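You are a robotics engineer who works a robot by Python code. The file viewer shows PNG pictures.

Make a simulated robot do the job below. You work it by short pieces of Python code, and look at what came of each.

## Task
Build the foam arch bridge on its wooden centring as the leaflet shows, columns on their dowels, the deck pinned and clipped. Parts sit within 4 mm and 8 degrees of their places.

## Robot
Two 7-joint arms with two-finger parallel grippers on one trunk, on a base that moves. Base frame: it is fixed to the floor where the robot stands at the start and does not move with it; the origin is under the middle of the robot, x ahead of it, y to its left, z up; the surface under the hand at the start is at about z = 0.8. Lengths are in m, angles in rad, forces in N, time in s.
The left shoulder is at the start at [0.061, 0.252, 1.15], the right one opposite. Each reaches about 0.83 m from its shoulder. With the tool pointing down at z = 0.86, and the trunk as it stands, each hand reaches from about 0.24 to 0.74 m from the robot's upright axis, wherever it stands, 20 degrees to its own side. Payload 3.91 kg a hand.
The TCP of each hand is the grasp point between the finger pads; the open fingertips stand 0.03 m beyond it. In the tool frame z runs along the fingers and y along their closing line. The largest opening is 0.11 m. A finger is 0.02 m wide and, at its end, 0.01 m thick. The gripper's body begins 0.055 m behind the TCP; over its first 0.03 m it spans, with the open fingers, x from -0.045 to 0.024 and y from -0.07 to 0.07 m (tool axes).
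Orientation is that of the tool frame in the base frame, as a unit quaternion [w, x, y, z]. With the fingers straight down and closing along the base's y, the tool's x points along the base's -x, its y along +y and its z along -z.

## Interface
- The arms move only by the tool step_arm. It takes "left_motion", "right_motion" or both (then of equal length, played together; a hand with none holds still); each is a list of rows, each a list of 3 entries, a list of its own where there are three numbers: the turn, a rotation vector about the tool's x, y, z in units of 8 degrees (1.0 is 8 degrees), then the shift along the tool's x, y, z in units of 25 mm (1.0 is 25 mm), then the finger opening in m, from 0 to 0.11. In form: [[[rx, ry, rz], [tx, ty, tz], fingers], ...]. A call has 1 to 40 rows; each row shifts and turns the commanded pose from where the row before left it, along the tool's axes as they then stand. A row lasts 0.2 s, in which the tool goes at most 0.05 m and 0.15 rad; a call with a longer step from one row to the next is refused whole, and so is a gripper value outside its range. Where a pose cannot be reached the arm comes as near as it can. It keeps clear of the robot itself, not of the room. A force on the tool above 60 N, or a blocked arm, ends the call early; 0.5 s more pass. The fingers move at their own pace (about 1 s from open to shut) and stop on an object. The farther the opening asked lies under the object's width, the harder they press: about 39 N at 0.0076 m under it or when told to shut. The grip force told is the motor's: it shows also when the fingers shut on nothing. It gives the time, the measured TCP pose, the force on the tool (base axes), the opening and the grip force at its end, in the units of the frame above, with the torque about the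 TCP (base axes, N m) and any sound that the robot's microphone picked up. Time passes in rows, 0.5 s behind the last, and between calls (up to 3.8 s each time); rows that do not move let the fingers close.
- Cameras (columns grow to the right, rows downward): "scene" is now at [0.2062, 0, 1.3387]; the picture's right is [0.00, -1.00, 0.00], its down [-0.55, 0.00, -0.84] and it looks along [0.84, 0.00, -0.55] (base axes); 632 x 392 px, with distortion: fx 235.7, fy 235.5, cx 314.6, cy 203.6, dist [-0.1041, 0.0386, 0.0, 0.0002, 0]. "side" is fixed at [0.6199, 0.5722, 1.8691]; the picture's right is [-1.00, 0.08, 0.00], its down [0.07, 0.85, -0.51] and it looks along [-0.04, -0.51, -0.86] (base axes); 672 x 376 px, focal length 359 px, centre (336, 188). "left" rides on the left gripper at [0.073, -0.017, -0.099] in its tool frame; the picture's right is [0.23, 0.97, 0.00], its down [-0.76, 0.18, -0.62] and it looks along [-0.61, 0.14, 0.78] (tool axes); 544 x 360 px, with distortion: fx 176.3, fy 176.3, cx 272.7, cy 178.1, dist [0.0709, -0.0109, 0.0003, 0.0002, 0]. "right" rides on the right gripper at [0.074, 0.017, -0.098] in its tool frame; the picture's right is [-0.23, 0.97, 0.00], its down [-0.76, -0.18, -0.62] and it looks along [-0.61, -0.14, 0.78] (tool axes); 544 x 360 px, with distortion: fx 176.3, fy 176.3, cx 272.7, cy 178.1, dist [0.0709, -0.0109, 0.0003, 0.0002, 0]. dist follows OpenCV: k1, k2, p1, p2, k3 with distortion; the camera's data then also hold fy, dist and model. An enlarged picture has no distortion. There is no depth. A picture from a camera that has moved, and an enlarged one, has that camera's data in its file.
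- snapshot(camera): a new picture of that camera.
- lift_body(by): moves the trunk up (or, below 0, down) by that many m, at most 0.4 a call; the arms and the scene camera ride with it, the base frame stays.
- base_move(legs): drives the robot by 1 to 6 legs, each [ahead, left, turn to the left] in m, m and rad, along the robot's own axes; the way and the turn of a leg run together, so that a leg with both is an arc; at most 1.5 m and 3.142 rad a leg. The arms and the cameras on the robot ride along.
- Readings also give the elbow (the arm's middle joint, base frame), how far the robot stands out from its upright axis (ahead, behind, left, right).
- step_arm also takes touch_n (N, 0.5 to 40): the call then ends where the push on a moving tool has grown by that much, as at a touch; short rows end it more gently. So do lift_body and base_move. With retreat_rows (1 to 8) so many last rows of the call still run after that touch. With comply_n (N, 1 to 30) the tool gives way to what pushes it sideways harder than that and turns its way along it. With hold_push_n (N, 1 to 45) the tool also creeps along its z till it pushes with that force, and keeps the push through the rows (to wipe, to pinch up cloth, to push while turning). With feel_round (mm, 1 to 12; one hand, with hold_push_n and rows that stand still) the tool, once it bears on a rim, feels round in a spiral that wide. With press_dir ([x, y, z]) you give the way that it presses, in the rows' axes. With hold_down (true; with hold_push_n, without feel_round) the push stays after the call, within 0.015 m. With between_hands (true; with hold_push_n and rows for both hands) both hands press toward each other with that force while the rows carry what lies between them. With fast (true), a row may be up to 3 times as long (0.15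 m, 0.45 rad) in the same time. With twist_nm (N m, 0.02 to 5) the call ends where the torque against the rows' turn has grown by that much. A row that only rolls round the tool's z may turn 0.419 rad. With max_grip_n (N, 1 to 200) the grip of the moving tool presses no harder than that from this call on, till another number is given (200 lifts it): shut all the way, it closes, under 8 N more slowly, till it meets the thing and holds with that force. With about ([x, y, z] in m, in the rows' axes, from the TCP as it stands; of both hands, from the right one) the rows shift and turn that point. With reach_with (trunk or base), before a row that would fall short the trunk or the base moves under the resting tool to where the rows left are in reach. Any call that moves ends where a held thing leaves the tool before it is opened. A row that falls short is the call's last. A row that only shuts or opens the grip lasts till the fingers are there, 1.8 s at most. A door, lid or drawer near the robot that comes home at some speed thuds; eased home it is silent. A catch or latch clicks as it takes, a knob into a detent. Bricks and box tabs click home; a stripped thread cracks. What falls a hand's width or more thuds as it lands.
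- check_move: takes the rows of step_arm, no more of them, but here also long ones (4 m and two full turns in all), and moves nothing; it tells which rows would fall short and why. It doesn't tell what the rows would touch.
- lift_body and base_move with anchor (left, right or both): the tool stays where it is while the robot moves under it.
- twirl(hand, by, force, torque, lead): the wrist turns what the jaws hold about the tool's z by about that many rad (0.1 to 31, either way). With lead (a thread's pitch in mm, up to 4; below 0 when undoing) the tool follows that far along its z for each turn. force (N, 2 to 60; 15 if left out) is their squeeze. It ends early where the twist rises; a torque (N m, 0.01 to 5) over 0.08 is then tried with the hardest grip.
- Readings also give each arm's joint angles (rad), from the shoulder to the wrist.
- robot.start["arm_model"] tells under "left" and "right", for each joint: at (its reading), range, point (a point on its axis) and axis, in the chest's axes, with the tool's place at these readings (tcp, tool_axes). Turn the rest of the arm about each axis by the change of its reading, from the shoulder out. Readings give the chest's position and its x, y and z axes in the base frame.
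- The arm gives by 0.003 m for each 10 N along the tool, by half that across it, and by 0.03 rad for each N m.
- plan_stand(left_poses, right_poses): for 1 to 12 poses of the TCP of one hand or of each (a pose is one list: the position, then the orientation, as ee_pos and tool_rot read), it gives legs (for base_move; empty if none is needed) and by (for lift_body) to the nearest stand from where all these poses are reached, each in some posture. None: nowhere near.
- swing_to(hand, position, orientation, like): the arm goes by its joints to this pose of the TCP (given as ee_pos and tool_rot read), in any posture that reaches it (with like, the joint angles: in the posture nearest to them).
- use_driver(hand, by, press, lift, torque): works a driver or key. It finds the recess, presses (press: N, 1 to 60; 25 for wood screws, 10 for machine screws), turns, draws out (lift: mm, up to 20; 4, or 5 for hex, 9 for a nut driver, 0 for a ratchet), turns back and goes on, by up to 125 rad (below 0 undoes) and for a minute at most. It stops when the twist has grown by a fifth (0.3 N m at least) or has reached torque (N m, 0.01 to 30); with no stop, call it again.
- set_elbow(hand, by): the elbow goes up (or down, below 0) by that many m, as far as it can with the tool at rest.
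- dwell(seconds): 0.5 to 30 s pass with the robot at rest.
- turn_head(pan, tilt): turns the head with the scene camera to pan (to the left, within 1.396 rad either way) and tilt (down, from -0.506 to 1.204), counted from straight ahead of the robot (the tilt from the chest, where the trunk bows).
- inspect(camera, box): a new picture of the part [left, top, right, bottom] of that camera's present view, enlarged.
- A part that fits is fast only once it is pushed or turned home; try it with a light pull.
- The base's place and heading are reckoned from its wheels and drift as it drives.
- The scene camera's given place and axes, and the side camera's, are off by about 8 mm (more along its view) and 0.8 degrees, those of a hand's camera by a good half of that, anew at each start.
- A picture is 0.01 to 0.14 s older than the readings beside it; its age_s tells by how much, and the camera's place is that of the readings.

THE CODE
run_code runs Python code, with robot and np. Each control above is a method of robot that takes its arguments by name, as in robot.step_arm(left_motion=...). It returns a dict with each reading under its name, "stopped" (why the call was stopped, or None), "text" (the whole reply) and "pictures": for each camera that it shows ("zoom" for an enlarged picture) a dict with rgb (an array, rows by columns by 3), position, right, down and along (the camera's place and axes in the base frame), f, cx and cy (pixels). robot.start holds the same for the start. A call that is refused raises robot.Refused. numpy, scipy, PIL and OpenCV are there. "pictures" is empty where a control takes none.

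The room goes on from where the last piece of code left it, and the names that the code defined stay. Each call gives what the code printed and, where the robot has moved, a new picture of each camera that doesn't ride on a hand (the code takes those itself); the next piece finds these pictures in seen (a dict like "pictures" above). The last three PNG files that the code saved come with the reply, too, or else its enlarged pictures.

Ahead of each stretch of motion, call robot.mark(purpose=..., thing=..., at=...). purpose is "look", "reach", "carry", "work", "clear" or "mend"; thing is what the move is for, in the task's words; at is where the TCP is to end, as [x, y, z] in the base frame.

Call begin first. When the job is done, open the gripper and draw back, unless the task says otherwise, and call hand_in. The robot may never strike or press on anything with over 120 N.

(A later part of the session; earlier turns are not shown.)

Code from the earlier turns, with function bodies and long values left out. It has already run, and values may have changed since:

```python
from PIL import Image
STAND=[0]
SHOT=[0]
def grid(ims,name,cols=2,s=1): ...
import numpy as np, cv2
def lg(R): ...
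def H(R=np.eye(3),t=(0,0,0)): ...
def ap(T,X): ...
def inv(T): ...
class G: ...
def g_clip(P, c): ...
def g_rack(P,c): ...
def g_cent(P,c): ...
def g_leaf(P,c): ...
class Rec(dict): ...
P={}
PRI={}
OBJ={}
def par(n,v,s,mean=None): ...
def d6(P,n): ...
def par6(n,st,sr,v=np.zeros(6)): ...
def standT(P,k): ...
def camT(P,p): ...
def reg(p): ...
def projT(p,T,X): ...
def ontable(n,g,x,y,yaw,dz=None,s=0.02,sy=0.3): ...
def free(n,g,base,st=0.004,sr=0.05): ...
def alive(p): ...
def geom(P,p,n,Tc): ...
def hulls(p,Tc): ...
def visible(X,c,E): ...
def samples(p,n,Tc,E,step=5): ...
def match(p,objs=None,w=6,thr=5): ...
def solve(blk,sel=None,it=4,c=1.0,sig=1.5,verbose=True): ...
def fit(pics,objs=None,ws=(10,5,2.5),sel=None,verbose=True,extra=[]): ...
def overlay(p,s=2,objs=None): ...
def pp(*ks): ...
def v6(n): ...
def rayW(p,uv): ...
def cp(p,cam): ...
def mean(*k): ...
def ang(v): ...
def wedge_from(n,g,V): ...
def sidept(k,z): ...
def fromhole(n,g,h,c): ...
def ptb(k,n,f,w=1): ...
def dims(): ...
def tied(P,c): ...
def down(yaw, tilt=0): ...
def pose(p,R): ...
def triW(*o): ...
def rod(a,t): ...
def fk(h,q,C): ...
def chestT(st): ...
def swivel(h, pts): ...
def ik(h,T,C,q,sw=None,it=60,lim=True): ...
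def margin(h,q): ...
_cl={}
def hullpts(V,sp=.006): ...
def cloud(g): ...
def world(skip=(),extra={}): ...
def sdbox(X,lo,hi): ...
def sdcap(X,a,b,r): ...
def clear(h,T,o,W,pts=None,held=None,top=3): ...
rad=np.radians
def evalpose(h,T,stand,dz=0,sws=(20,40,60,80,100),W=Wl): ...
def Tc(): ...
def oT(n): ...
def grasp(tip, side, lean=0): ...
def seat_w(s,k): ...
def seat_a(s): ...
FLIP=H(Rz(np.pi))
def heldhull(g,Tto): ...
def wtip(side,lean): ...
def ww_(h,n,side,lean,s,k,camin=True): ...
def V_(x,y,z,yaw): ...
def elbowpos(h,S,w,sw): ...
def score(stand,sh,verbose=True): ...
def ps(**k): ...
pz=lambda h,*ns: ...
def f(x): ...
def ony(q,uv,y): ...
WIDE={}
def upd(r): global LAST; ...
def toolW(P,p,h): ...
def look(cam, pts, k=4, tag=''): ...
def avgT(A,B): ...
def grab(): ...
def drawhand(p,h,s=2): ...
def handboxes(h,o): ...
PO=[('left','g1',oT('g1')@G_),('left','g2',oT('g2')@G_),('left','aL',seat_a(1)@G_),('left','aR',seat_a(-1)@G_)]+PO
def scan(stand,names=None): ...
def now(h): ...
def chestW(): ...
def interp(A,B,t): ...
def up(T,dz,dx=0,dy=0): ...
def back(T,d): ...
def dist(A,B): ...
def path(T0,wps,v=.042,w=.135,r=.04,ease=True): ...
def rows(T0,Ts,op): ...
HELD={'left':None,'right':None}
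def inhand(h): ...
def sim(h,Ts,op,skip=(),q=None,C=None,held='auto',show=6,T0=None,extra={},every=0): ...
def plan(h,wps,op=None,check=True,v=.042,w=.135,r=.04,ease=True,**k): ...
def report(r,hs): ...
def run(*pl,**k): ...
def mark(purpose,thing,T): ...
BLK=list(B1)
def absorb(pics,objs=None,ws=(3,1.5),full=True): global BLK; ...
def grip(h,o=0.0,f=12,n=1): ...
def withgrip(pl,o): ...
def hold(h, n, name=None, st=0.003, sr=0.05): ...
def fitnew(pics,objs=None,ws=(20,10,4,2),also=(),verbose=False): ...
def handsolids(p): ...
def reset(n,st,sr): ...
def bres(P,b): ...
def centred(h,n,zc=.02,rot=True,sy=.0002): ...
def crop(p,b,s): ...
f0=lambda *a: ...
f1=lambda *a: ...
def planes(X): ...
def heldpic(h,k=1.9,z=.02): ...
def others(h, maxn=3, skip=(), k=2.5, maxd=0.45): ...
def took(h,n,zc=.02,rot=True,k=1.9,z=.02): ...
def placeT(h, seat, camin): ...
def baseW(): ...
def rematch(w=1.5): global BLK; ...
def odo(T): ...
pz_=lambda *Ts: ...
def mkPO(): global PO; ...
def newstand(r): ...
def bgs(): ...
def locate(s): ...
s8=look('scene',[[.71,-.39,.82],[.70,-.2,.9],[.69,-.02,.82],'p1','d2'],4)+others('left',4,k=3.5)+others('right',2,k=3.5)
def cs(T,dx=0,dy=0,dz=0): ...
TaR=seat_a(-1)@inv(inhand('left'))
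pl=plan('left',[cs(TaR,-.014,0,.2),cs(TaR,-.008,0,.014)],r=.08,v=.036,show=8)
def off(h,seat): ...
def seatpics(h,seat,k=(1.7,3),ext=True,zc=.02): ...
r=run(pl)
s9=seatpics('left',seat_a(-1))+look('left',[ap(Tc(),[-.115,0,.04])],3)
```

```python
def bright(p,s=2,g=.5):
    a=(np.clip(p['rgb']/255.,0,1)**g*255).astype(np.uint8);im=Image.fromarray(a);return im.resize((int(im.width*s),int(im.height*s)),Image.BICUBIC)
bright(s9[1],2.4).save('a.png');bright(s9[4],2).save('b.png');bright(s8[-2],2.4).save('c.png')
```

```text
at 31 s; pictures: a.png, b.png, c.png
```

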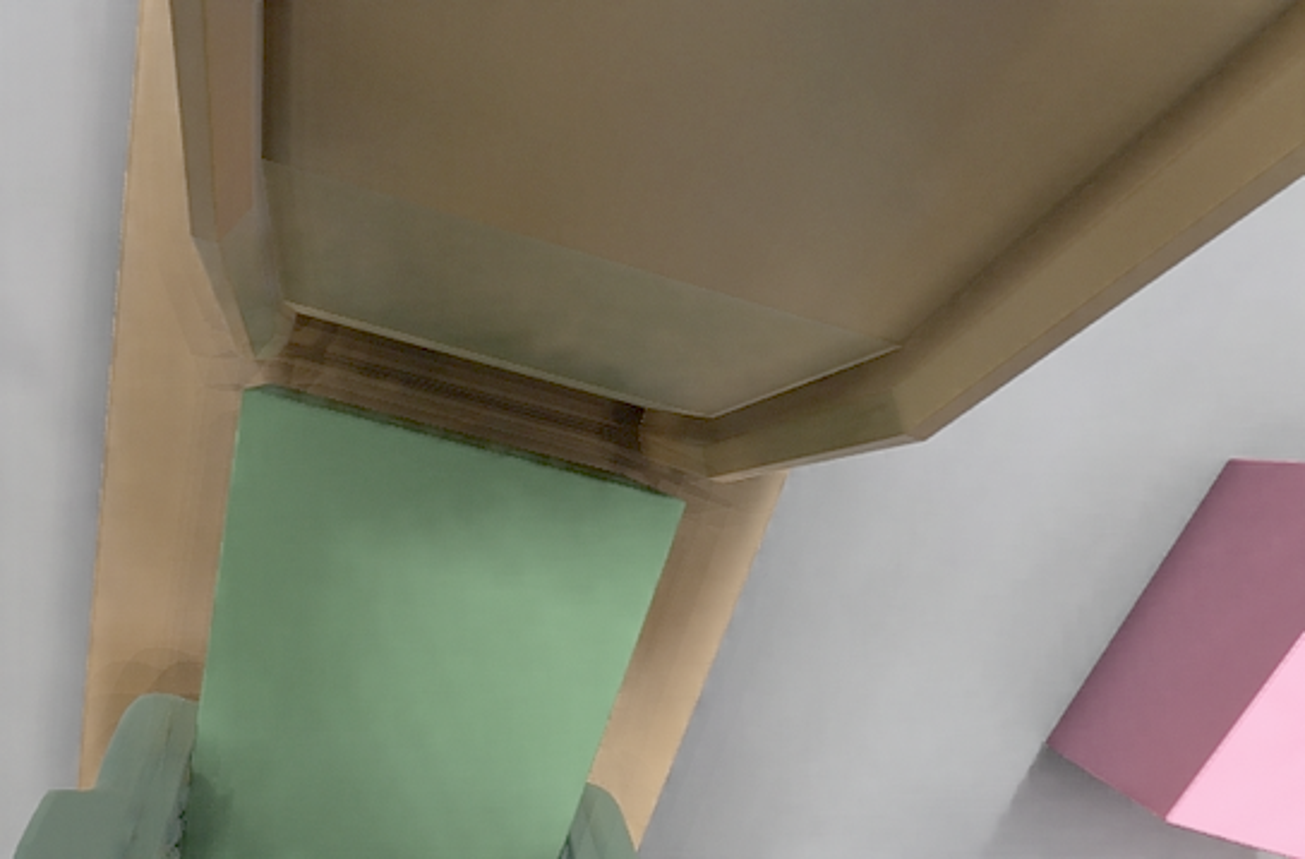

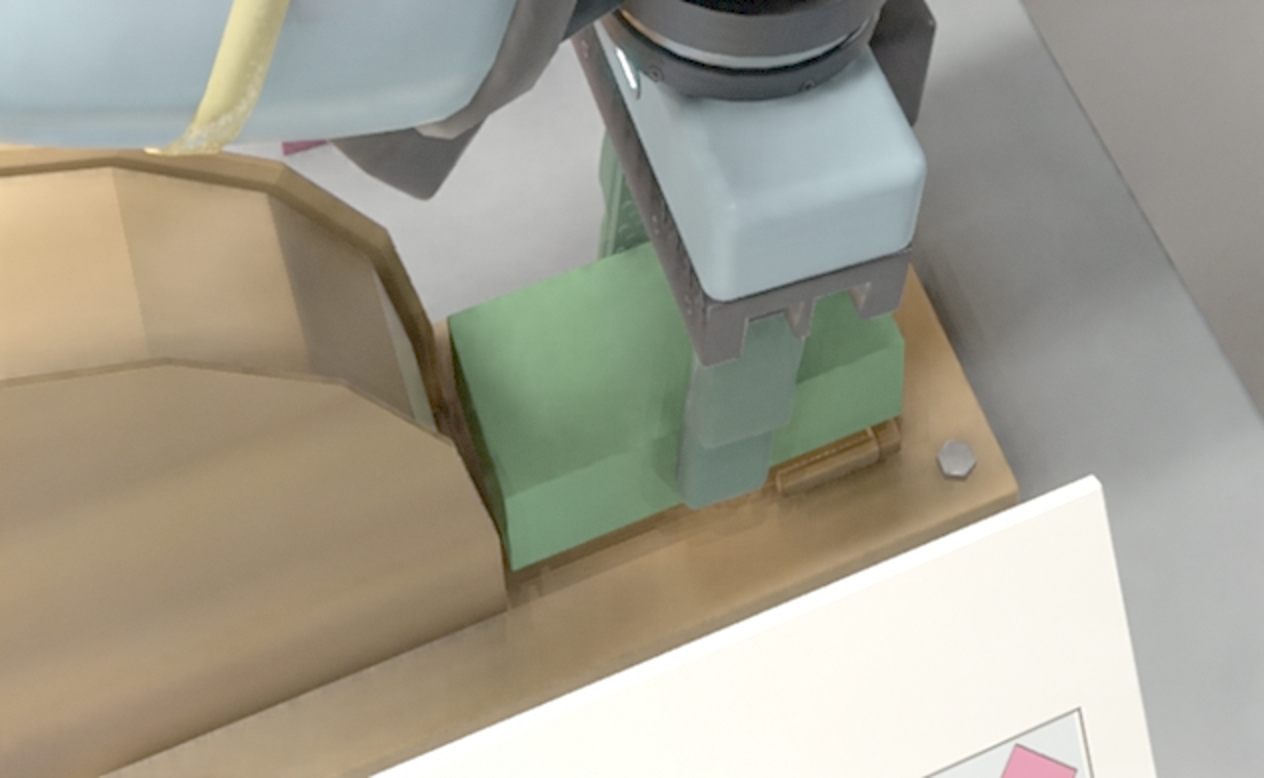

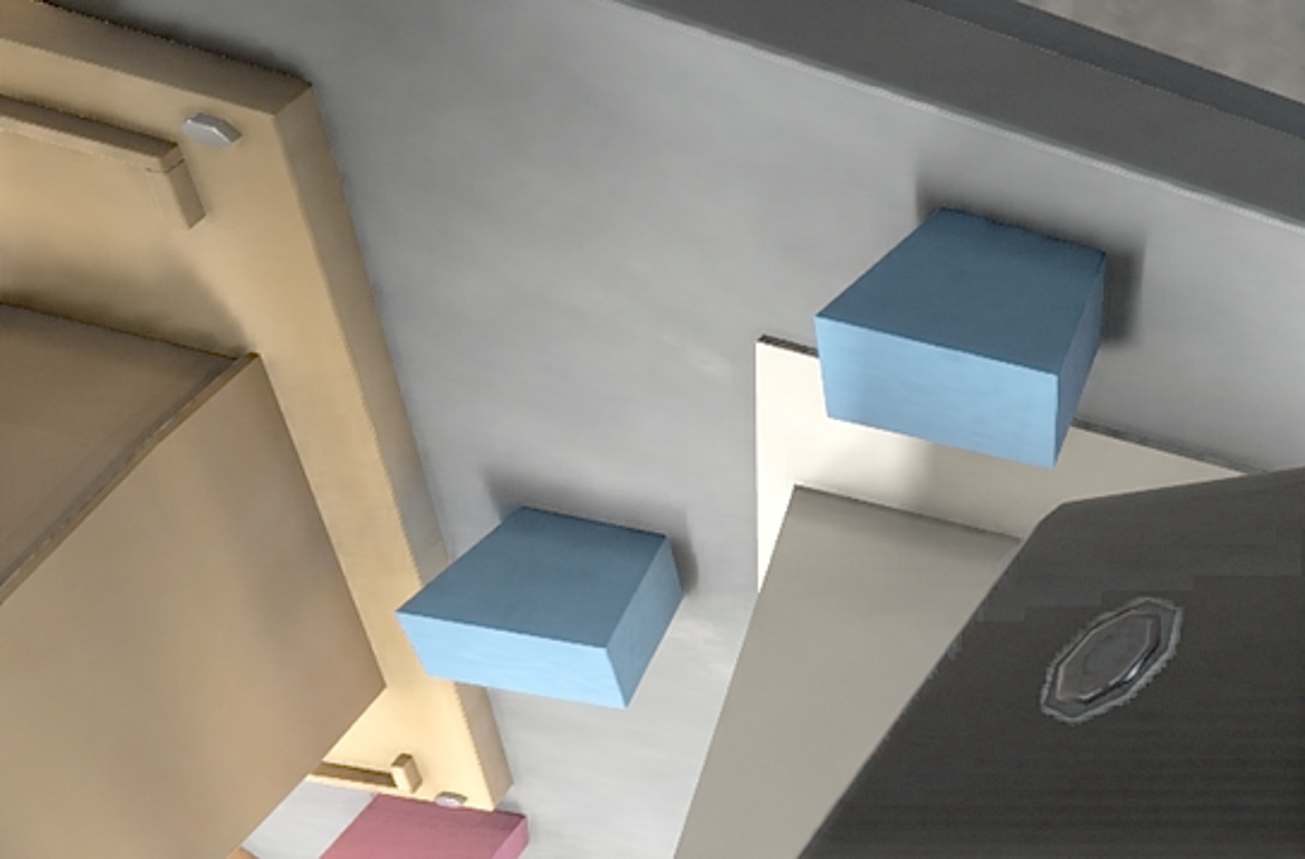

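```python
def g_cent(P,c):
    g=G();t=P['Pt'];g.box(-P['Pl']/2,P['Pl']/2,-P['Pw']/2,P['Pw']/2,0,t)
    a=np.radians(np.arange(10)*20);z0=t+P['Z0'];ca,sa=np.cos(a),np.sin(a)
    def prof(R,e=0): return [(R-e,t)]+list(zip(R*ca,z0+R*sa))+[(-R+e,t)]
    def line(pr,y):
        for i in range(len(pr)-1): g.seg((pr[i][0],y,pr[i][1]),(pr[i+1][0],y,pr[i+1][1]))
    pr=prof(P['R']);w=P['Cw']/2
    for x,z in pr: g.seg((x,-w,z),(x,w,z))
    g.S.append([(x,y,z) for x,z in pr for y in(-w,w)])
    p1=prof(P['Rl'],P['Re']);p2=prof(P['Rl2'],P['Re']);w2=P['Cw2']/2;w3=P['Cw3']/2
    x1,x2,x0,y1,y2,h=P['Ux1'],P['Ux2'],P['Ux0'],P['Uy1'],P['Uy2'],t+P['Uh']
    for s in(-1,1):
        line(pr,s*w);line(p1,s*w);line(p2,s*w2)
        g.S.append([(x,s*w,z) for x,z in p1]+[(x,s*y,z) for x,z in p2 for y in(w3,w2)])
        g.loop([(s*x,y,h) for x,y in[(x0,y1),(x1,y1),(x1,-y1),(x0,-y1),(x0,-y2),(x2,-y2),(x2,y2),(x0,y2)]])
        g.box(s*x1,s*x2,-y2,y2,t,h,edges=False)
        for u in(-1,1): g.box(s*x0,s*x1,u*y1,u*y2,t,h,edges=False)
    return g
OBJ['cent']['g']=g_cent
for k,v in dict(Rl=.118,Rl2=.1222,Cw=.051,Cw2=.0592,Re=.003).items(): par(k,v,.001)
par('Cw3',.0565,0)
def armsolids(p):
    out=[];C=standT(P,p['stand'])@chestT(p['st'])
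    if p['cam'] in('left','right'): hs=['right' if p['cam']=='left' else 'left']
    else: hs=['left','right']
    D=np.array([(x,y,z) for x in(-1,0,1) for y in(-1,0,1) for z in(-1,0,1) if (x,y,z)!=(0,0,0)],float);D/=np.linalg.norm(D,axis=1,keepdims=True)
    for h in hs:
        F,pts,_=fk(h,p['st'][h+'_joint angles'],C);out+=[np.r_[pts[5]+D*.072,pts[3]+D*.08],np.r_[pts[1]+D*.08,pts[3]+D*.07]]
    return out
_hs=handsolids
def handsolids(p): return _hs(p)+armsolids(p)
_match=match
def match(p,objs=None,w=6,thr=3.5): return _match(p,objs,w,thr)
BLK=[b for b in BLK if b['n']!='cent']+[b for p in {b['p']['id']:b['p'] for b in BLK if 'f' not in b}.values() for b in match(p,['cent'],2)]
absorb(s9,ws=(5,3));rematch(2);rematch(1.5);pp(*'R Rl Rl2 Re Cw Cw2 Z0 Pt Ux1 Uy1'.split());off('left',seat_a(-1));print(v6('sh9left')*1000,v6('g2h')*1000);_cl.clear()
grid([overlay(s9[i],1.3) for i in(1,3,4,5)],'a.png')
```

```text
n 53157 par 293 med 0.165 <1px 0.96
n 53248 par 293 med 0.161 <1px 0.962
n 53713 par 293 med 0.155 <1px 0.974
n 53754 par 293 med 0.155 <1px 0.978
R=0.1150(0.0001)  Rl=0.1182(0.0001)  Rl2=0.1210(0.0001)  Re=0.0000(0.0001)  Cw=0.0511(0.0000)  Cw2=0.0592(0.0000)  Z0=0.0304(0.0001)  Pt=0.0112(0.0001)  Ux1=0.2163(0.0001)  Uy1=0.0260(0.0001)
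part vs seat: mm [ 7.77 -2.19 11.63] deg [0.15 0.1  0.12]
[-0.1327  0.2259  0.3814 -1.1221 -0.9223  0.2883] [ 2.4716 -0.4337  0.0934 -0.5271  1.8202  0.8165]
at 31 s; pictures: a.png
```

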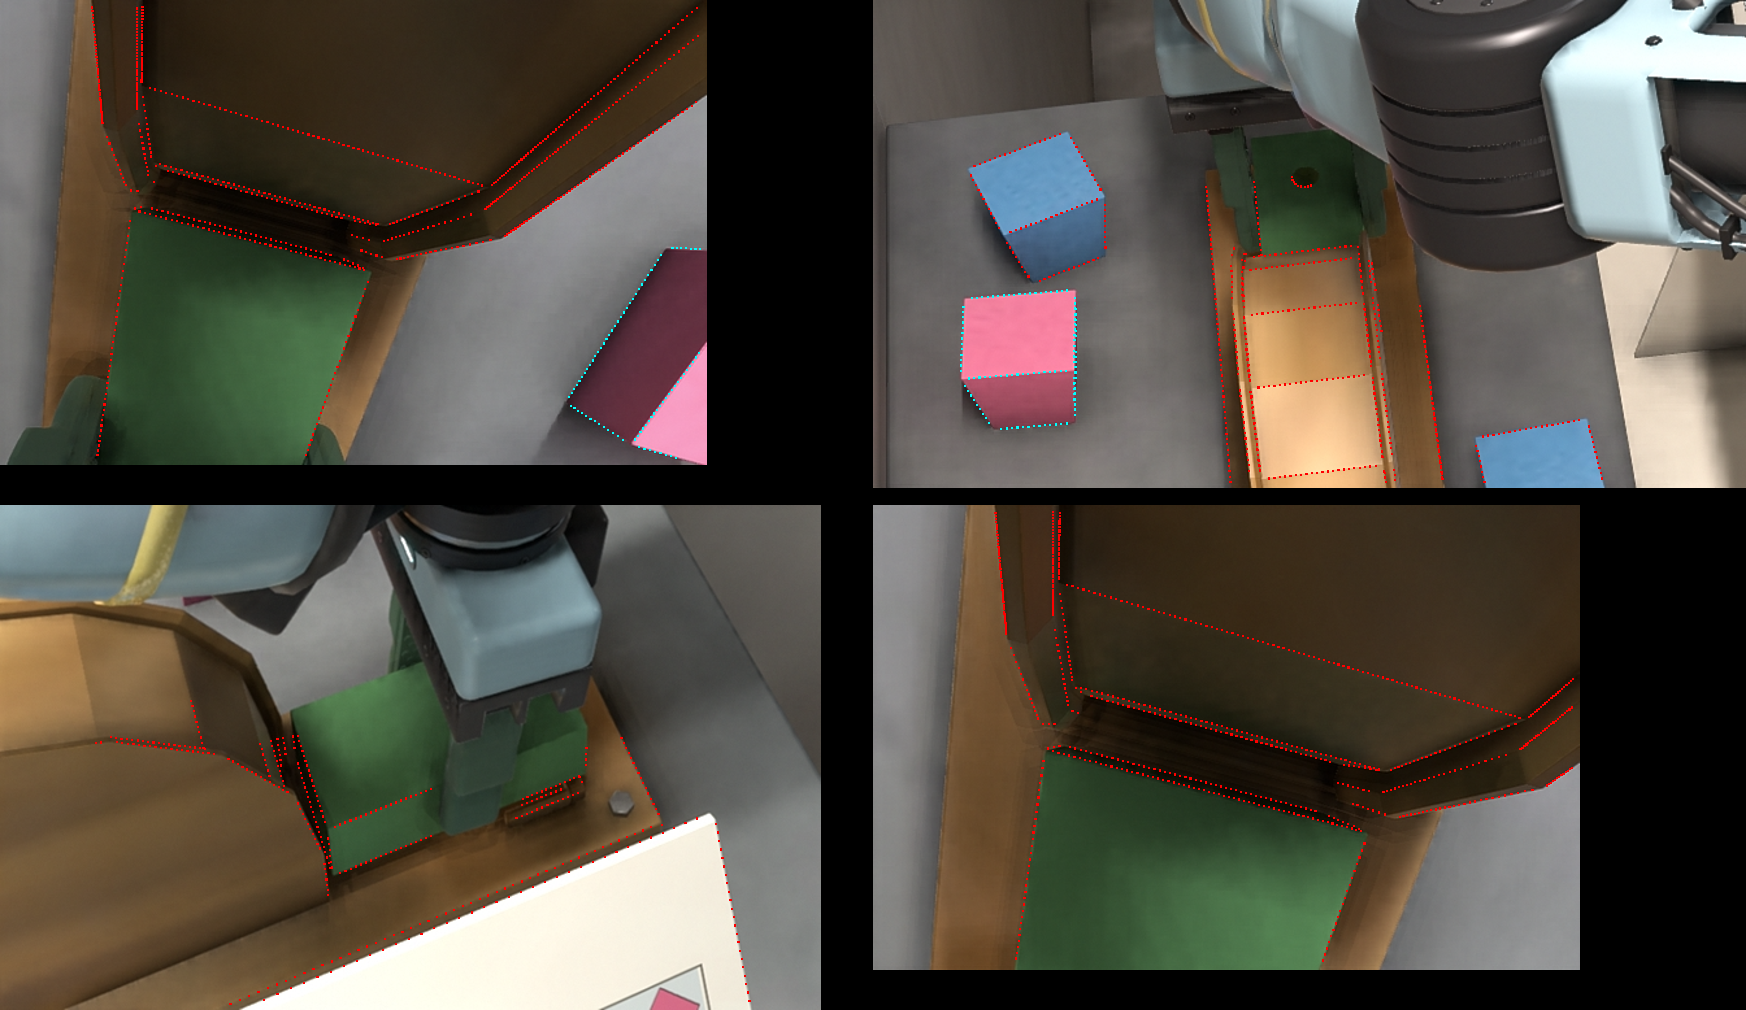

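```python
TaR=seat_a(-1)@inv(inhand('left'))
r=run(plan('left',[cs(TaR,0,0,.009)],v=.005,check=False),touch_n=5)
s10=seatpics('left',seat_a(-1));fitnew(s10,ws=(8,4,2,1.5));off('left',seat_a(-1));print(v6('sh10left')*1000)
grid([overlay(p,1.2) for p in s10],'a.png')
```

```text
left t 31.8 at [ 0.7163 -0.3765  0.8613] F [-0.6, -0.9, 0.2] M [0.01, 0.01, 0.02] open 0.0491 grip 14.9 q [ 1.57  0.08 -1.83  0.99  1.51 -1.35 -0.2 ] sw 82
["left joints allow a turn about the tool's z of: [2.793, -3.142]", 'stops so far: 1']
   off aim (tool mm, deg) [-0.8  0.7 -0.8] [-0.01  0.1  -0.15]
fit 2219 med 0.20 {'leaf': (58, 0.04), 'b1': (158, 0.24), 'b2': (30, 0.1), 'g2h': (414, 0.21), 'cent': (1204, 0.2), 'p1': (355, 0.31)}
part vs seat: mm [ 0.53  0.9  10.08] deg [0.1  0.06 0.18]
[ 0.4272  0.1001 -0.306  -1.2538 -0.7528 -0.8249]
at 32 s; pictures: scene, side, a.png
```

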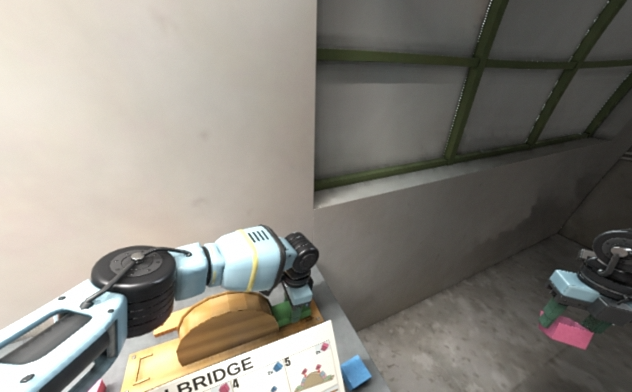

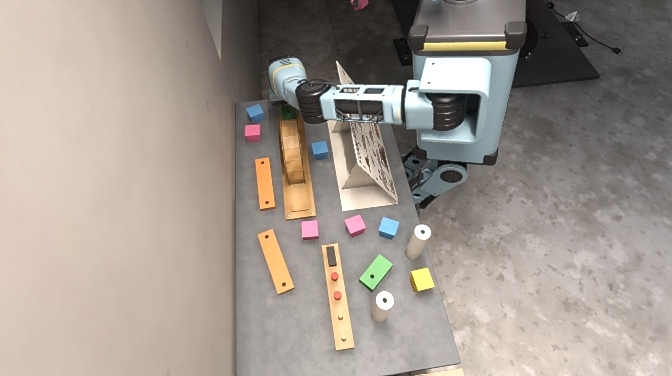

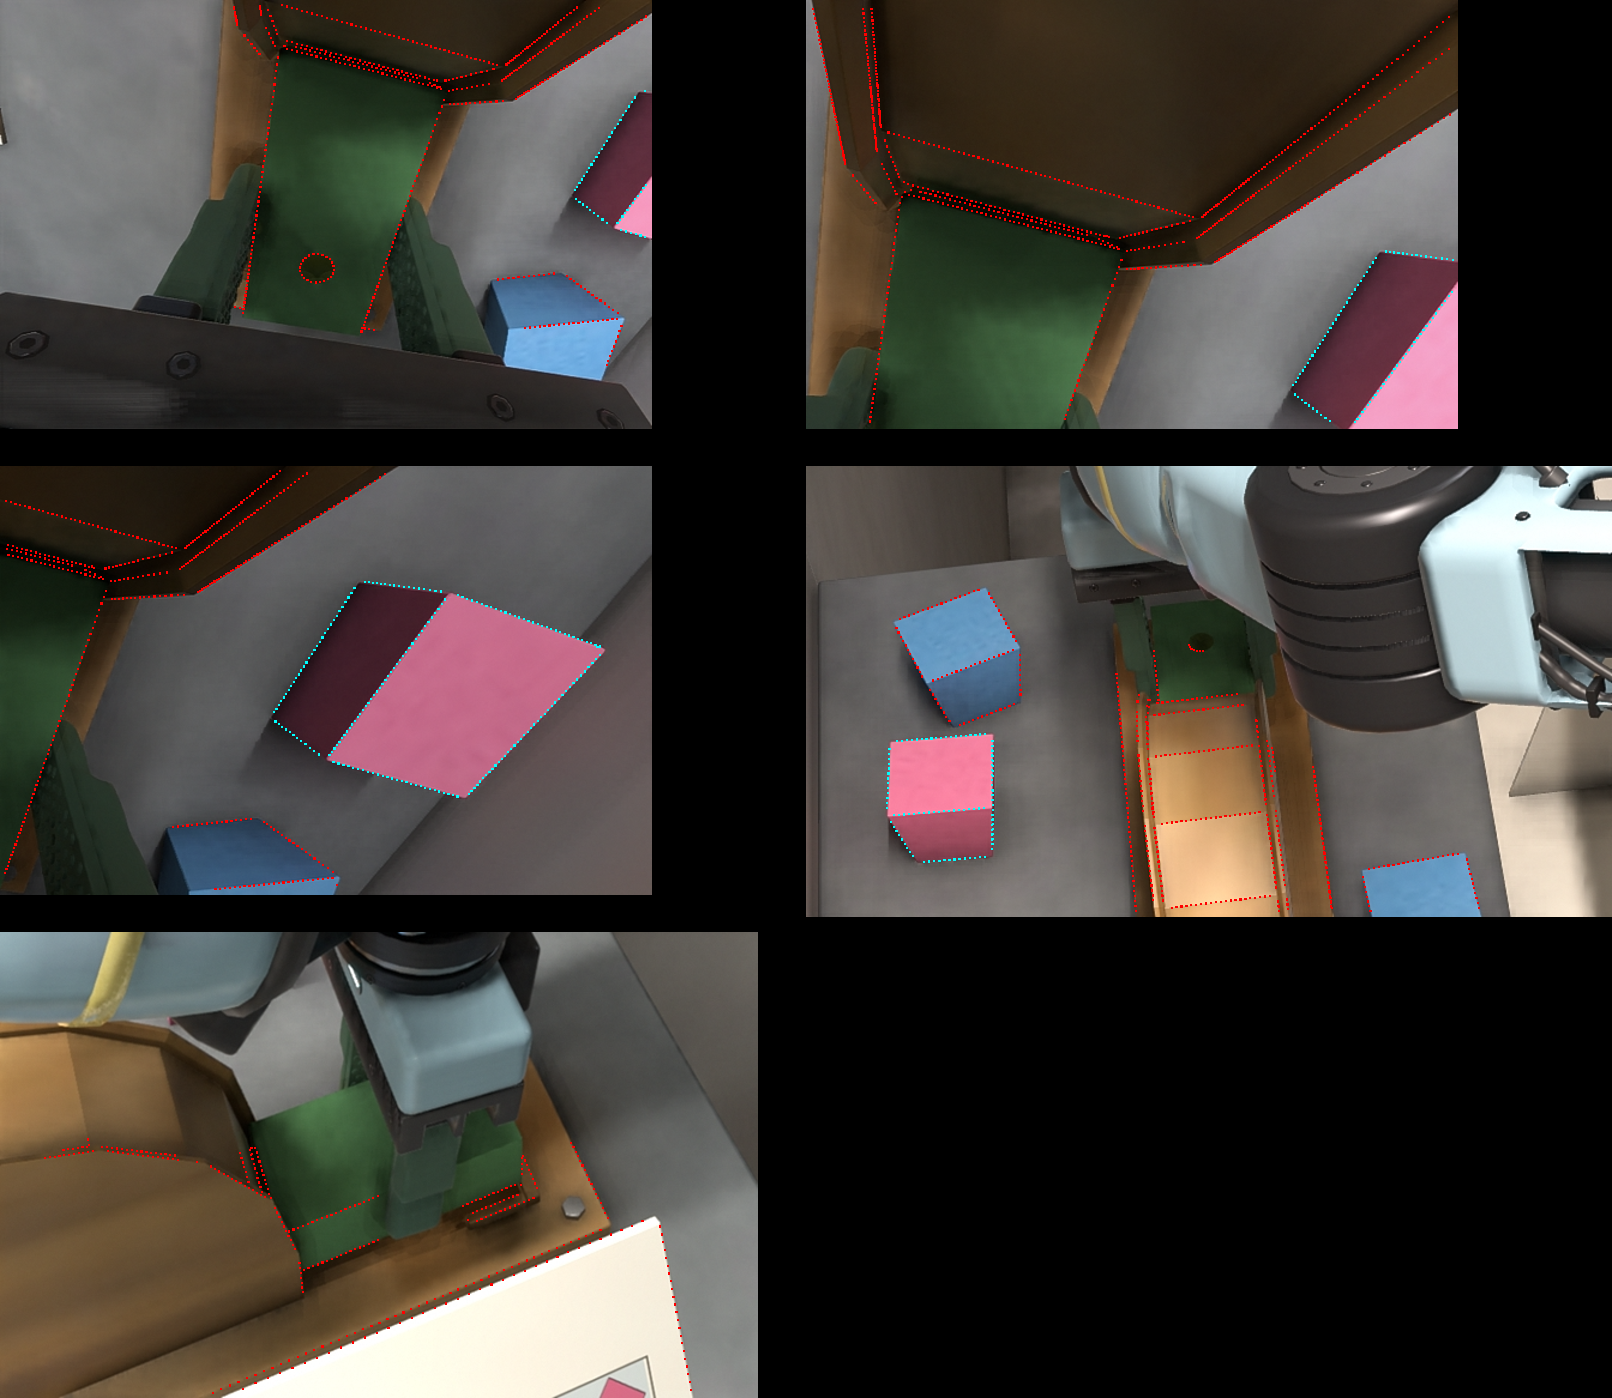

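```python
TaR=seat_a(-1)@inv(inhand('left'))
r=run(plan('left',[cs(TaR,0.0002,0,.0075),cs(TaR,0.0002,0,-.003)],v=.003,r=.001,ease=False,check=False),touch_n=4)
s11=seatpics('left',seat_a(-1));fitnew(s11,ws=(8,4,2,1.5));off('left',seat_a(-1));print(v6('sh11left')*1000)
grid([overlay(p,1.2) for p in s11],'a.png')
```

```text
left t 33.0 at [ 0.7152 -0.3759  0.8576] F [-1.1, -0.1, 0.5] M [-0.03, 0.03, 0.04] open 0.0491 grip 14.2 q [ 1.56  0.09 -1.83  0.98  1.51 -1.34 -0.21] sw 82
STOPPED: stopped in row 3 (left hand): the force on the tool changed by as much as was asked; the commanded pose now lies on the row's line, as far along as the tool got
["left joints allow a turn about the tool's z of: [2.793, -3.142]", 'stops so far: 1', "stopped in row 3 (left hand): the force on the tool changed by as much as was asked; the commanded pose now lies on the row's line, as far along as the tool got"]
   off aim (tool mm, deg) [ 0.7 -0.4 -9. ] [ 0.15 -0.42  0.25]
fit 2196 med 0.20 {'leaf': (58, 0.03), 'b1': (166, 0.23), 'b2': (30, 0.1), 'g2h': (417, 0.18), 'cent': (1168, 0.2), 'p1': (357, 0.29)}
part vs seat: mm [0.81 0.23 6.19] deg [-0.1  -0.44 -0.17]
[-0.15    0.679  -0.2309 -1.2023 -0.3504 -1.1305]
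at 33 s; pictures: scene, side, a.png
```

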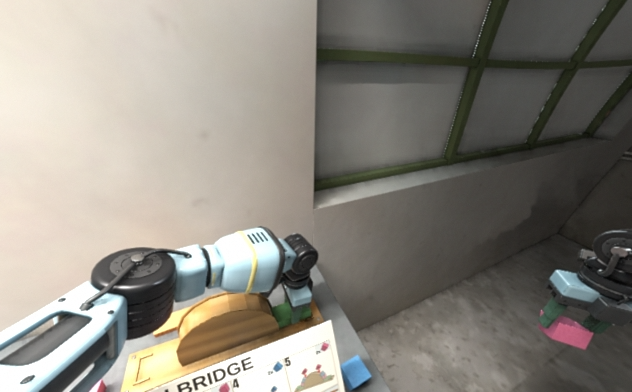

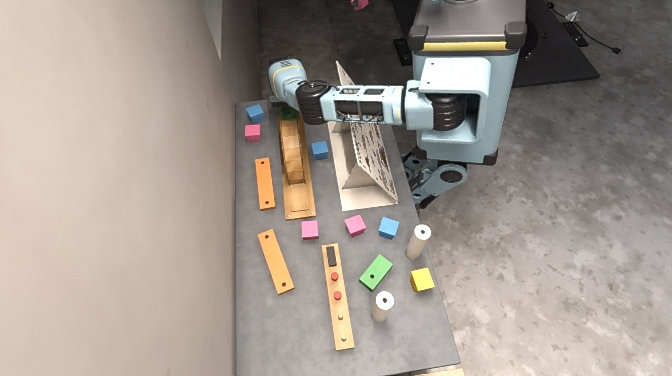

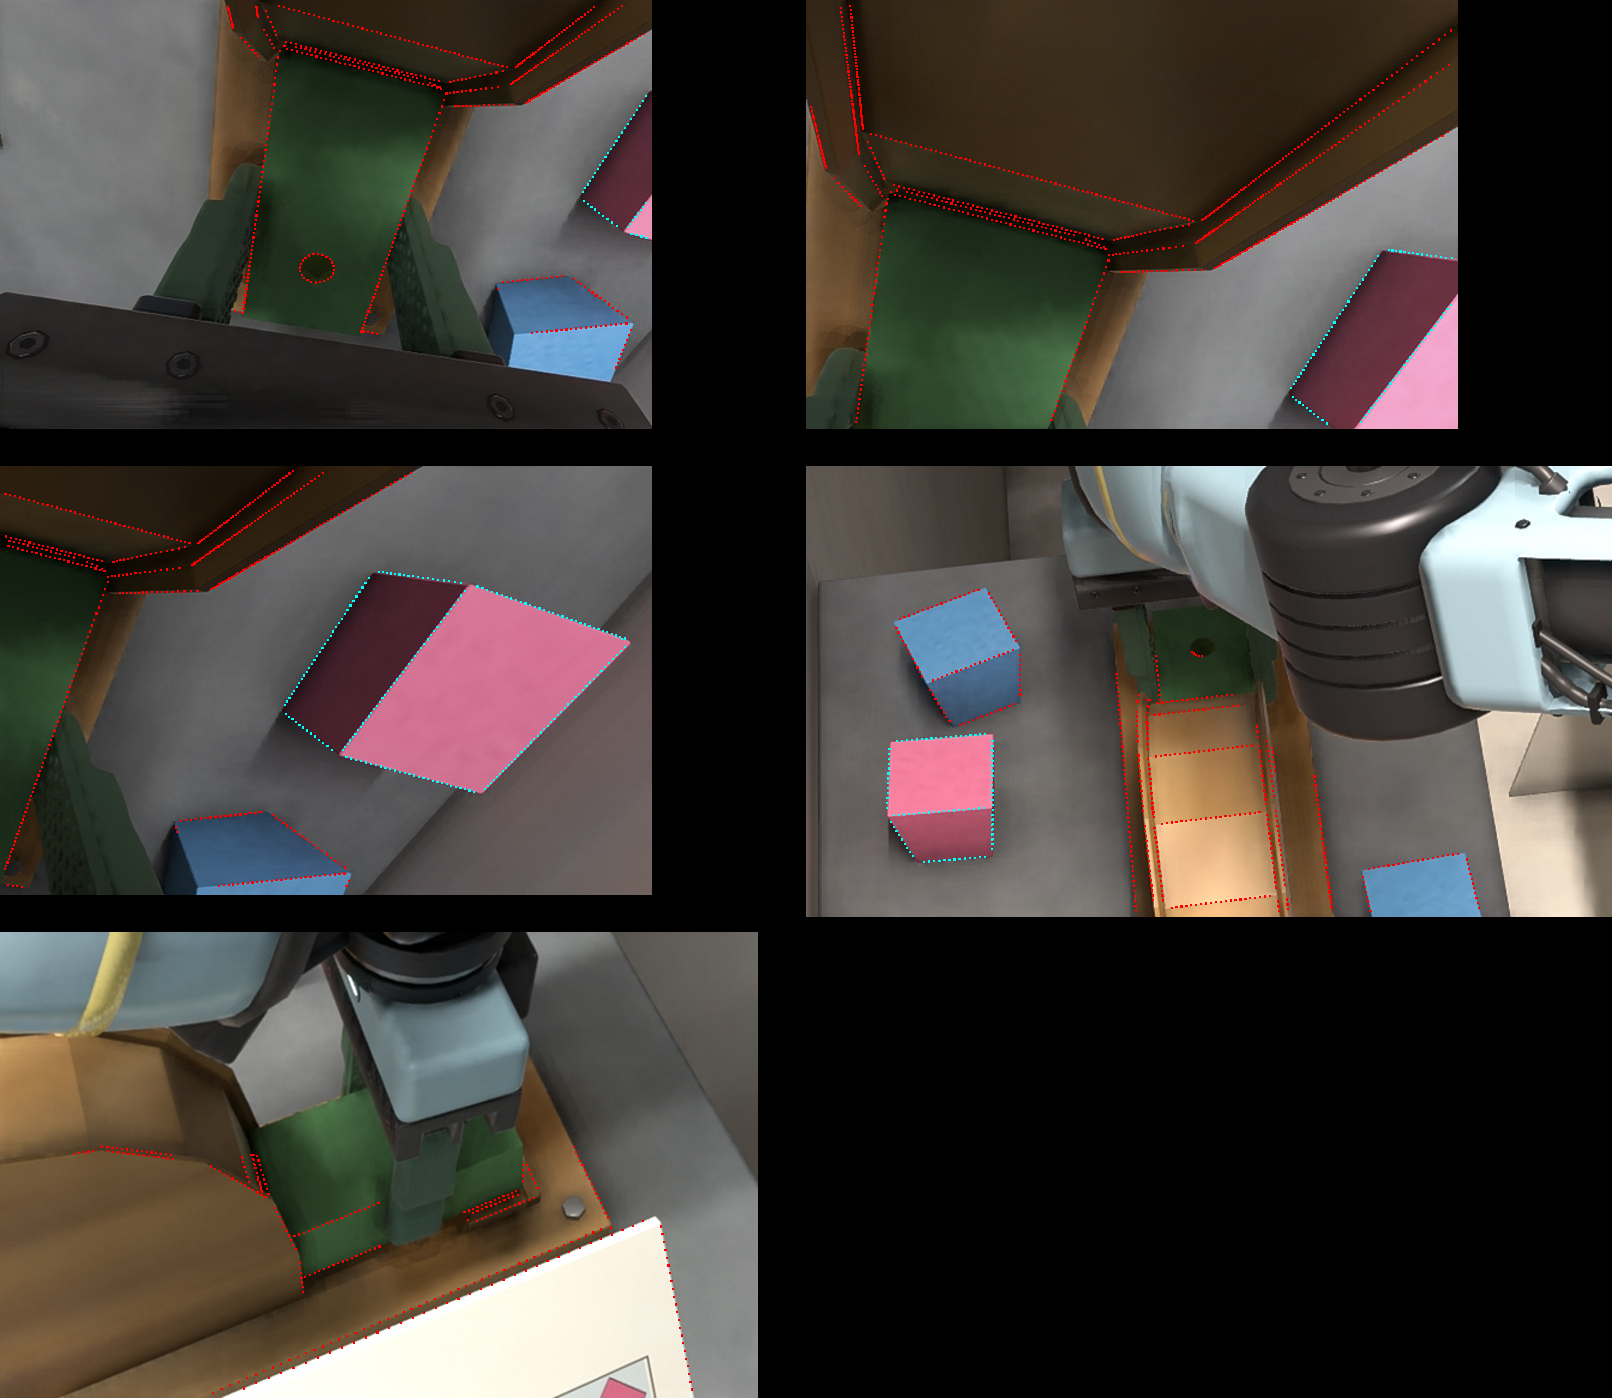

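```python
TaR=seat_a(-1)@inv(inhand('left'))
r=run(plan('left',[cs(TaR,0.0012,0,.0068),cs(TaR,0.0012,0,-.003)],v=.0022,r=.0005,ease=False,check=False),touch_n=6)
s12=seatpics('left',seat_a(-1));fitnew(s12,ws=(8,4,2,1.5));off('left',seat_a(-1));print(v6('sh12left')*1000)
grid([overlay(p,1.2) for p in s12[:2]+s12[3:]],'a.png')
```

```text
left t 35.0 at [ 0.7158 -0.376   0.8524] F [0.4, -0.3, 0.2] M [-0.02, 0.0, 0.01] open 0.0491 grip 13.8 q [ 1.55  0.08 -1.83  0.97  1.49 -1.34 -0.21] sw 82
STOPPED: stopped in row 6 (left hand): the force on the tool changed by as much as was asked; the commanded pose now lies on the row's line, as far along as the tool got
["left joints allow a turn about the tool's z of: [2.793, -3.142]", 'stops so far: 1', "stopped in row 6 (left hand): the force on the tool changed by as much as was asked; the commanded pose now lies on the row's line, as far along as the tool got"]
   off aim (tool mm, deg) [-1.2  0.2 -4. ] [-0.05  0.15  0.19]
fit 1930 med 0.20 {'leaf': (58, 0.03), 'b1': (161, 0.22), 'b2': (30, 0.1), 'g2h': (345, 0.19), 'cent': (978, 0.25), 'p1': (358, 0.18)}
part vs seat: mm [-1.1   0.11  1.36] deg [-0.15  0.25 -0.18]
[ 1.4676 -0.0043 -0.322   3.0171  1.9077  0.0833]
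at 35 s; pictures: scene, side, a.png
```

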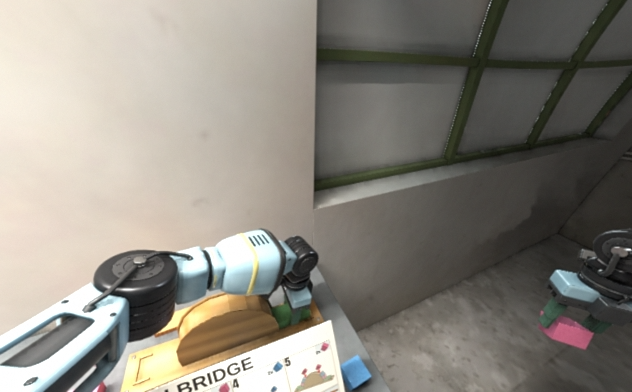

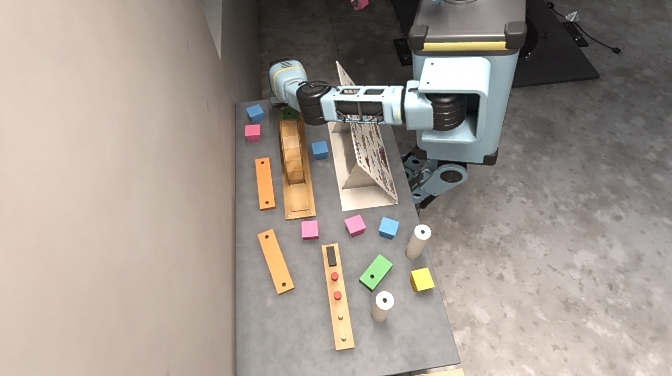

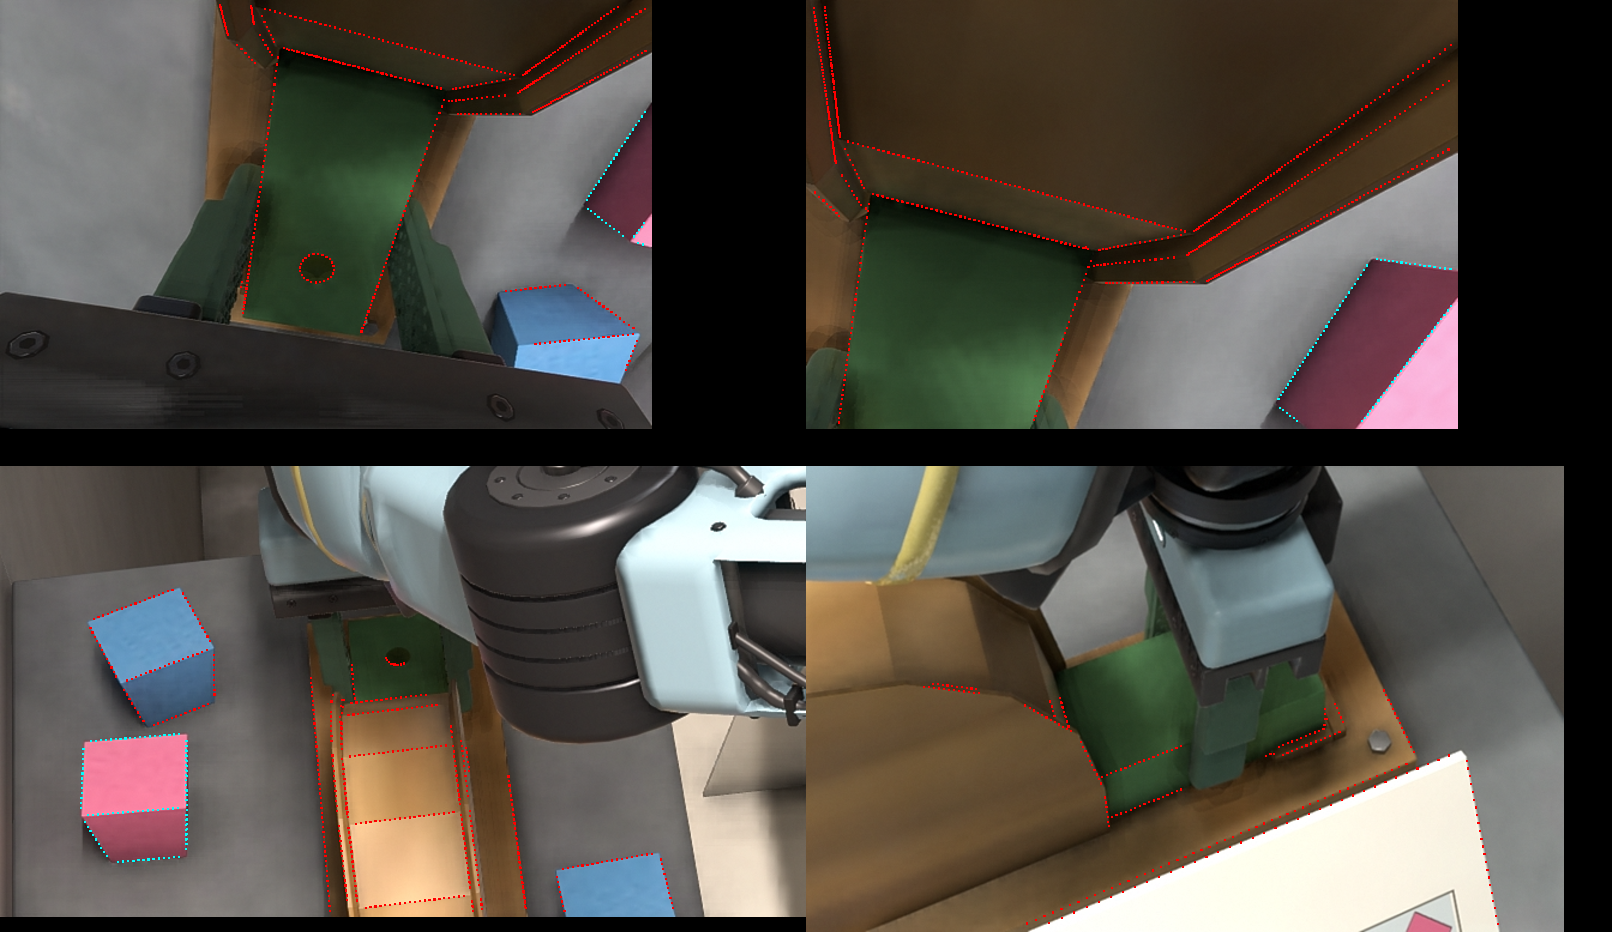

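```python
mkPO();W=world();Wl={k:W[k] for k in('leaf','cent')}
PO+=[('left','b2l',oT('b2')@grasp(wtip(1,-6),1,-6))]
for st_ in[(.245,-.205,rad(-2)),(.245,-.17,rad(-2)),(.25,-.13,rad(-4))]:
    print(st_,np.hypot(.385-st_[0],-.46-st_[1]));scan(st_,['g1','aL','p2','b2','b2l','p3','b3','b4','p1','b1','key','sK','s-1_1','s+1_1'])
```

```text
(0.245, -0.205, np.float64(-0.03490658503988659)) 0.2909037641557771
left  g1      99 ok  | 99 ok  | 99 ok  | 99 J1  | 99 J1  | 99 J1   [-1.2  1.5  0.7  2.1  1.3 -1.   1.2]
left  aL      44 ok  | 58 ok  | 70 ok  | 78 ok  | 84 ok  | 89 J3   [ 1.8  0.6 -2.2  1.7  1.5 -0.8  2.7]
left  p2      99 ok  | 99 ok  | 99 ok  | 99 ok  | 99 J3  | 99 J3   [ 1.7  1.1 -2.1  1.7  1.9 -0.7 -1.2]
left  s+1_1   97 ok  | 99 ok  | 99 ok  | 99 J5  | 99 J5  | 99 J5   [ 1.6  0.9 -2.1  1.6  2.9 -0.5  1.3]
left  b2     -10 ok  | 10 ok  | 20 ok  | 25 ok  | 28 ok  | 29 J3   [ 1.8  0.1 -2.2  1.7  1.5 -1.   1.8]
left  p3      19 ok  | 19 ok  | 19 ok  | 19 ok  | 19 J3  | 19 J3   [ 1.8  1.1 -2.3  2.3  1.  -1.   1.7]
left  b3        x    |   x    |   x    |   x    |   x    |   x     [ 1.8  1.1 -2.3  2.3  1.  -1.   1.7]
right s-1_1   99 ok  | 99 ok  | 99 ok  | 99 ok  | 99 ok  | 99 J3   [ 1.6  0.7 -2.1  1.4 -0.3  0.7  1.3]
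right b4      35 ok  | 35 ok  | 35 ok  | 35 ok  | 35 J3  | 34 J3   [ 1.8  0.8 -2.3  2.  -1.6  1.1  1. ]
right p1      37 ok  | 50 ok  | 50 ok  | 50 ok  | 50 ok  | 50 J3   [ 1.7  0.2 -2.1  1.1 -1.8  0.8  1.1]
right b1      95 ok  | 95 ok  | 95 ok  | 95 ok  | 95 ok  | 95 J3   [ 1.7  0.5 -2.1  1.2 -1.6  0.7  0.4]
left  key     99 ok  | 99 ok  | 99 J1  | 99 J1  | 99 J1  | 99 J1   [-1.3  0.9  0.8  2.3  1.  -1.  -1.2]
left  sK      17 ok  | 72 ok  | 99 ok  | 99 ok  | 99 ok  | 99 ok   [ 2.   0.2 -2.   1.6  1.8 -1.2 -0.2]
left  b2l    -13 ok  | 10 ok  | 29 ok  | 29 ok  | 29 ok  | 29 J3   [ 1.8  0.1 -2.2  1.6  1.6 -1.   1.6]
(0.245, -0.17, np.float64(-0.03490658503988659)) 0.3220248437620924
left  g1      99 ok  | 99 ok  | 99 ok  | 99 ok  | 99 J1  | 99 J1   [-1.   1.5  0.5  2.1  1.3 -1.   1.4]
left  aL      53 ok  | 66 ok  | 77 ok  | 83 ok  | 88 ok  | 92 J3   [ 1.8  0.5 -2.2  1.7  1.5 -0.8  2.8]
left  p2      99 ok  | 99 ok  | 99 ok  | 99 ok  | 99 J3  | 99 J3   [ 1.7  1.  -2.1  1.8  1.9 -0.7 -1.1]
left  s+1_1   99 ok  | 99 ok  | 99 ok  | 99 J5  | 99 J5  | 99 J5   [ 1.6  0.8 -2.1  1.6  2.9 -0.4  1.3]
left  b2      -5 ok  | 11 ok  | 20 ok  | 24 ok  | 26 ok  | 26 J3   [ 1.8 -0.  -2.2  1.6  1.5 -1.   1.8]
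left  p3      19 ok  | 19 ok  | 19 ok  | 19 ok  | 19 J3  | 19 J3   [ 1.8  1.  -2.3  2.3  1.  -1.   1.8]
left  b3        x    |   x    |   x    |   x    |   x    |   x     [ 1.8  1.  -2.3  2.3  1.  -1.   1.8]
right s-1_1   99 ok  | 99 ok  | 99 ok  | 99 ok  | 99 ok  | 99 J3   [ 1.6  0.7 -2.1  1.4 -0.3  0.8  1.2]
right b4      35 J6  | 35 ok  | 35 ok  | 35 ok  | 35 J3  | 34 J3   [ 1.8  0.9 -2.2  2.  -1.6  1.1  0.9]
right p1      26 ok  | 46 ok  | 50 ok  | 50 ok  | 50 ok  | 50 J3   [ 1.7  0.3 -2.1  1.1 -1.8  0.8  1. ]
right b1      90 ok  | 95 ok  | 95 ok  | 95 ok  | 95 ok  | 95 J3   [ 1.7  0.5 -2.1  1.2 -1.6  0.7  0.3]
left  key     99 ok  | 99 ok  | 99 J1  | 99 J1  | 99 J1  | 99 J1   [-1.3  0.9  0.7  2.4  0.9 -1.1 -1.1]
left  sK      26 ok  | 78 ok  | 99 ok  | 99 ok  | 99 ok  | 99 ok   [ 2.   0.1 -2.   1.5  1.8 -1.2 -0.2]
left  b2l     -7 ok  | 16 ok  | 29 ok  | 29 ok  | 29 ok  | 29 J3   [ 1.8 -0.  -2.2  1.5  1.7 -1.   1.6]
(0.25, -0.13, np.float64(-0.06981317007977318)) 0.35654592972014143
left  g1      99 ok  | 99 ok  | 99 ok  | 99 ok  | 99 ok  | 99 ok   [-0.8  1.5  0.2  2.2  1.2 -1.   1.6]
left  aL      67 ok  | 78 ok  | 87 ok  | 92 J7  | 96 J7  | 97 J3   [ 1.8  0.5 -2.2  1.7  1.5 -0.8  2.9]
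left  p2      99 ok  | 99 ok  | 99 ok  | 99 ok  | 99 J3  | 99 J3   [ 1.7  1.  -2.2  1.8  1.7 -0.6 -0.9]
left  s+1_1   99 ok  | 99 ok  | 99 ok  | 99 J5  | 99 J5  | 99 J5   [ 1.7  0.7 -2.2  1.7  2.9 -0.3  1.3]
left  b2       3 ok  | 17 ok  | 23 ok  | 26 ok  | 27 ok  | 25 J2   [ 1.8 -0.1 -2.2  1.5  1.6 -1.   1.8]
left  p3      19 ok  | 19 ok  | 19 ok  | 19 ok  | 19 J3  | 19 J3   [ 1.8  0.9 -2.4  2.3  0.9 -1.   2. ]
left  b3        x    |   x    |   x    |   x    |   x    |   x     [ 1.8  0.9 -2.4  2.3  0.9 -1.   2. ]
right s-1_1   94 ok  | 99 ok  | 99 ok  | 99 ok  | 99 ok  | 99 J3   [ 1.6  0.8 -2.   1.3 -0.3  0.9  1.2]
right b4      33 J6  | 34 ok  | 34 ok  | 34 ok  | 34 J3  | 32 J3   [ 1.8  1.  -2.2  2.  -1.6  1.2  0.8]
right p1       8 ok  | 29 ok  | 50 ok  | 50 ok  | 50 ok  | 50 J3   [ 1.7  0.3 -2.1  1.2 -1.8  0.8  1. ]
right b1      69 ok  | 86 ok  | 95 ok  | 95 ok  | 95 ok  | 95 J3   [ 1.7  0.5 -2.1  1.2 -1.5  0.7  0.2]
left  key     99 J4  | 99 J4  | 99 J4  | 99 J1  | 99 J1  | 99 J1   [-1.3  0.9  0.6  2.5  0.8 -1.1 -0.9]
left  sK      39 ok  | 86 ok  | 99 ok  | 99 ok  | 99 ok  | 99 ok   [ 2.   0.  -2.   1.4  1.9 -1.2 -0.2]
left  b2l      2 ok  | 26 ok  | 29 ok  | 29 ok  | 29 ok  | 29 J3   [ 1.7 -0.1 -2.2  1.5  1.7 -1.   1.7]
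at 35 s; pictures: none, as the robot has not moved
```

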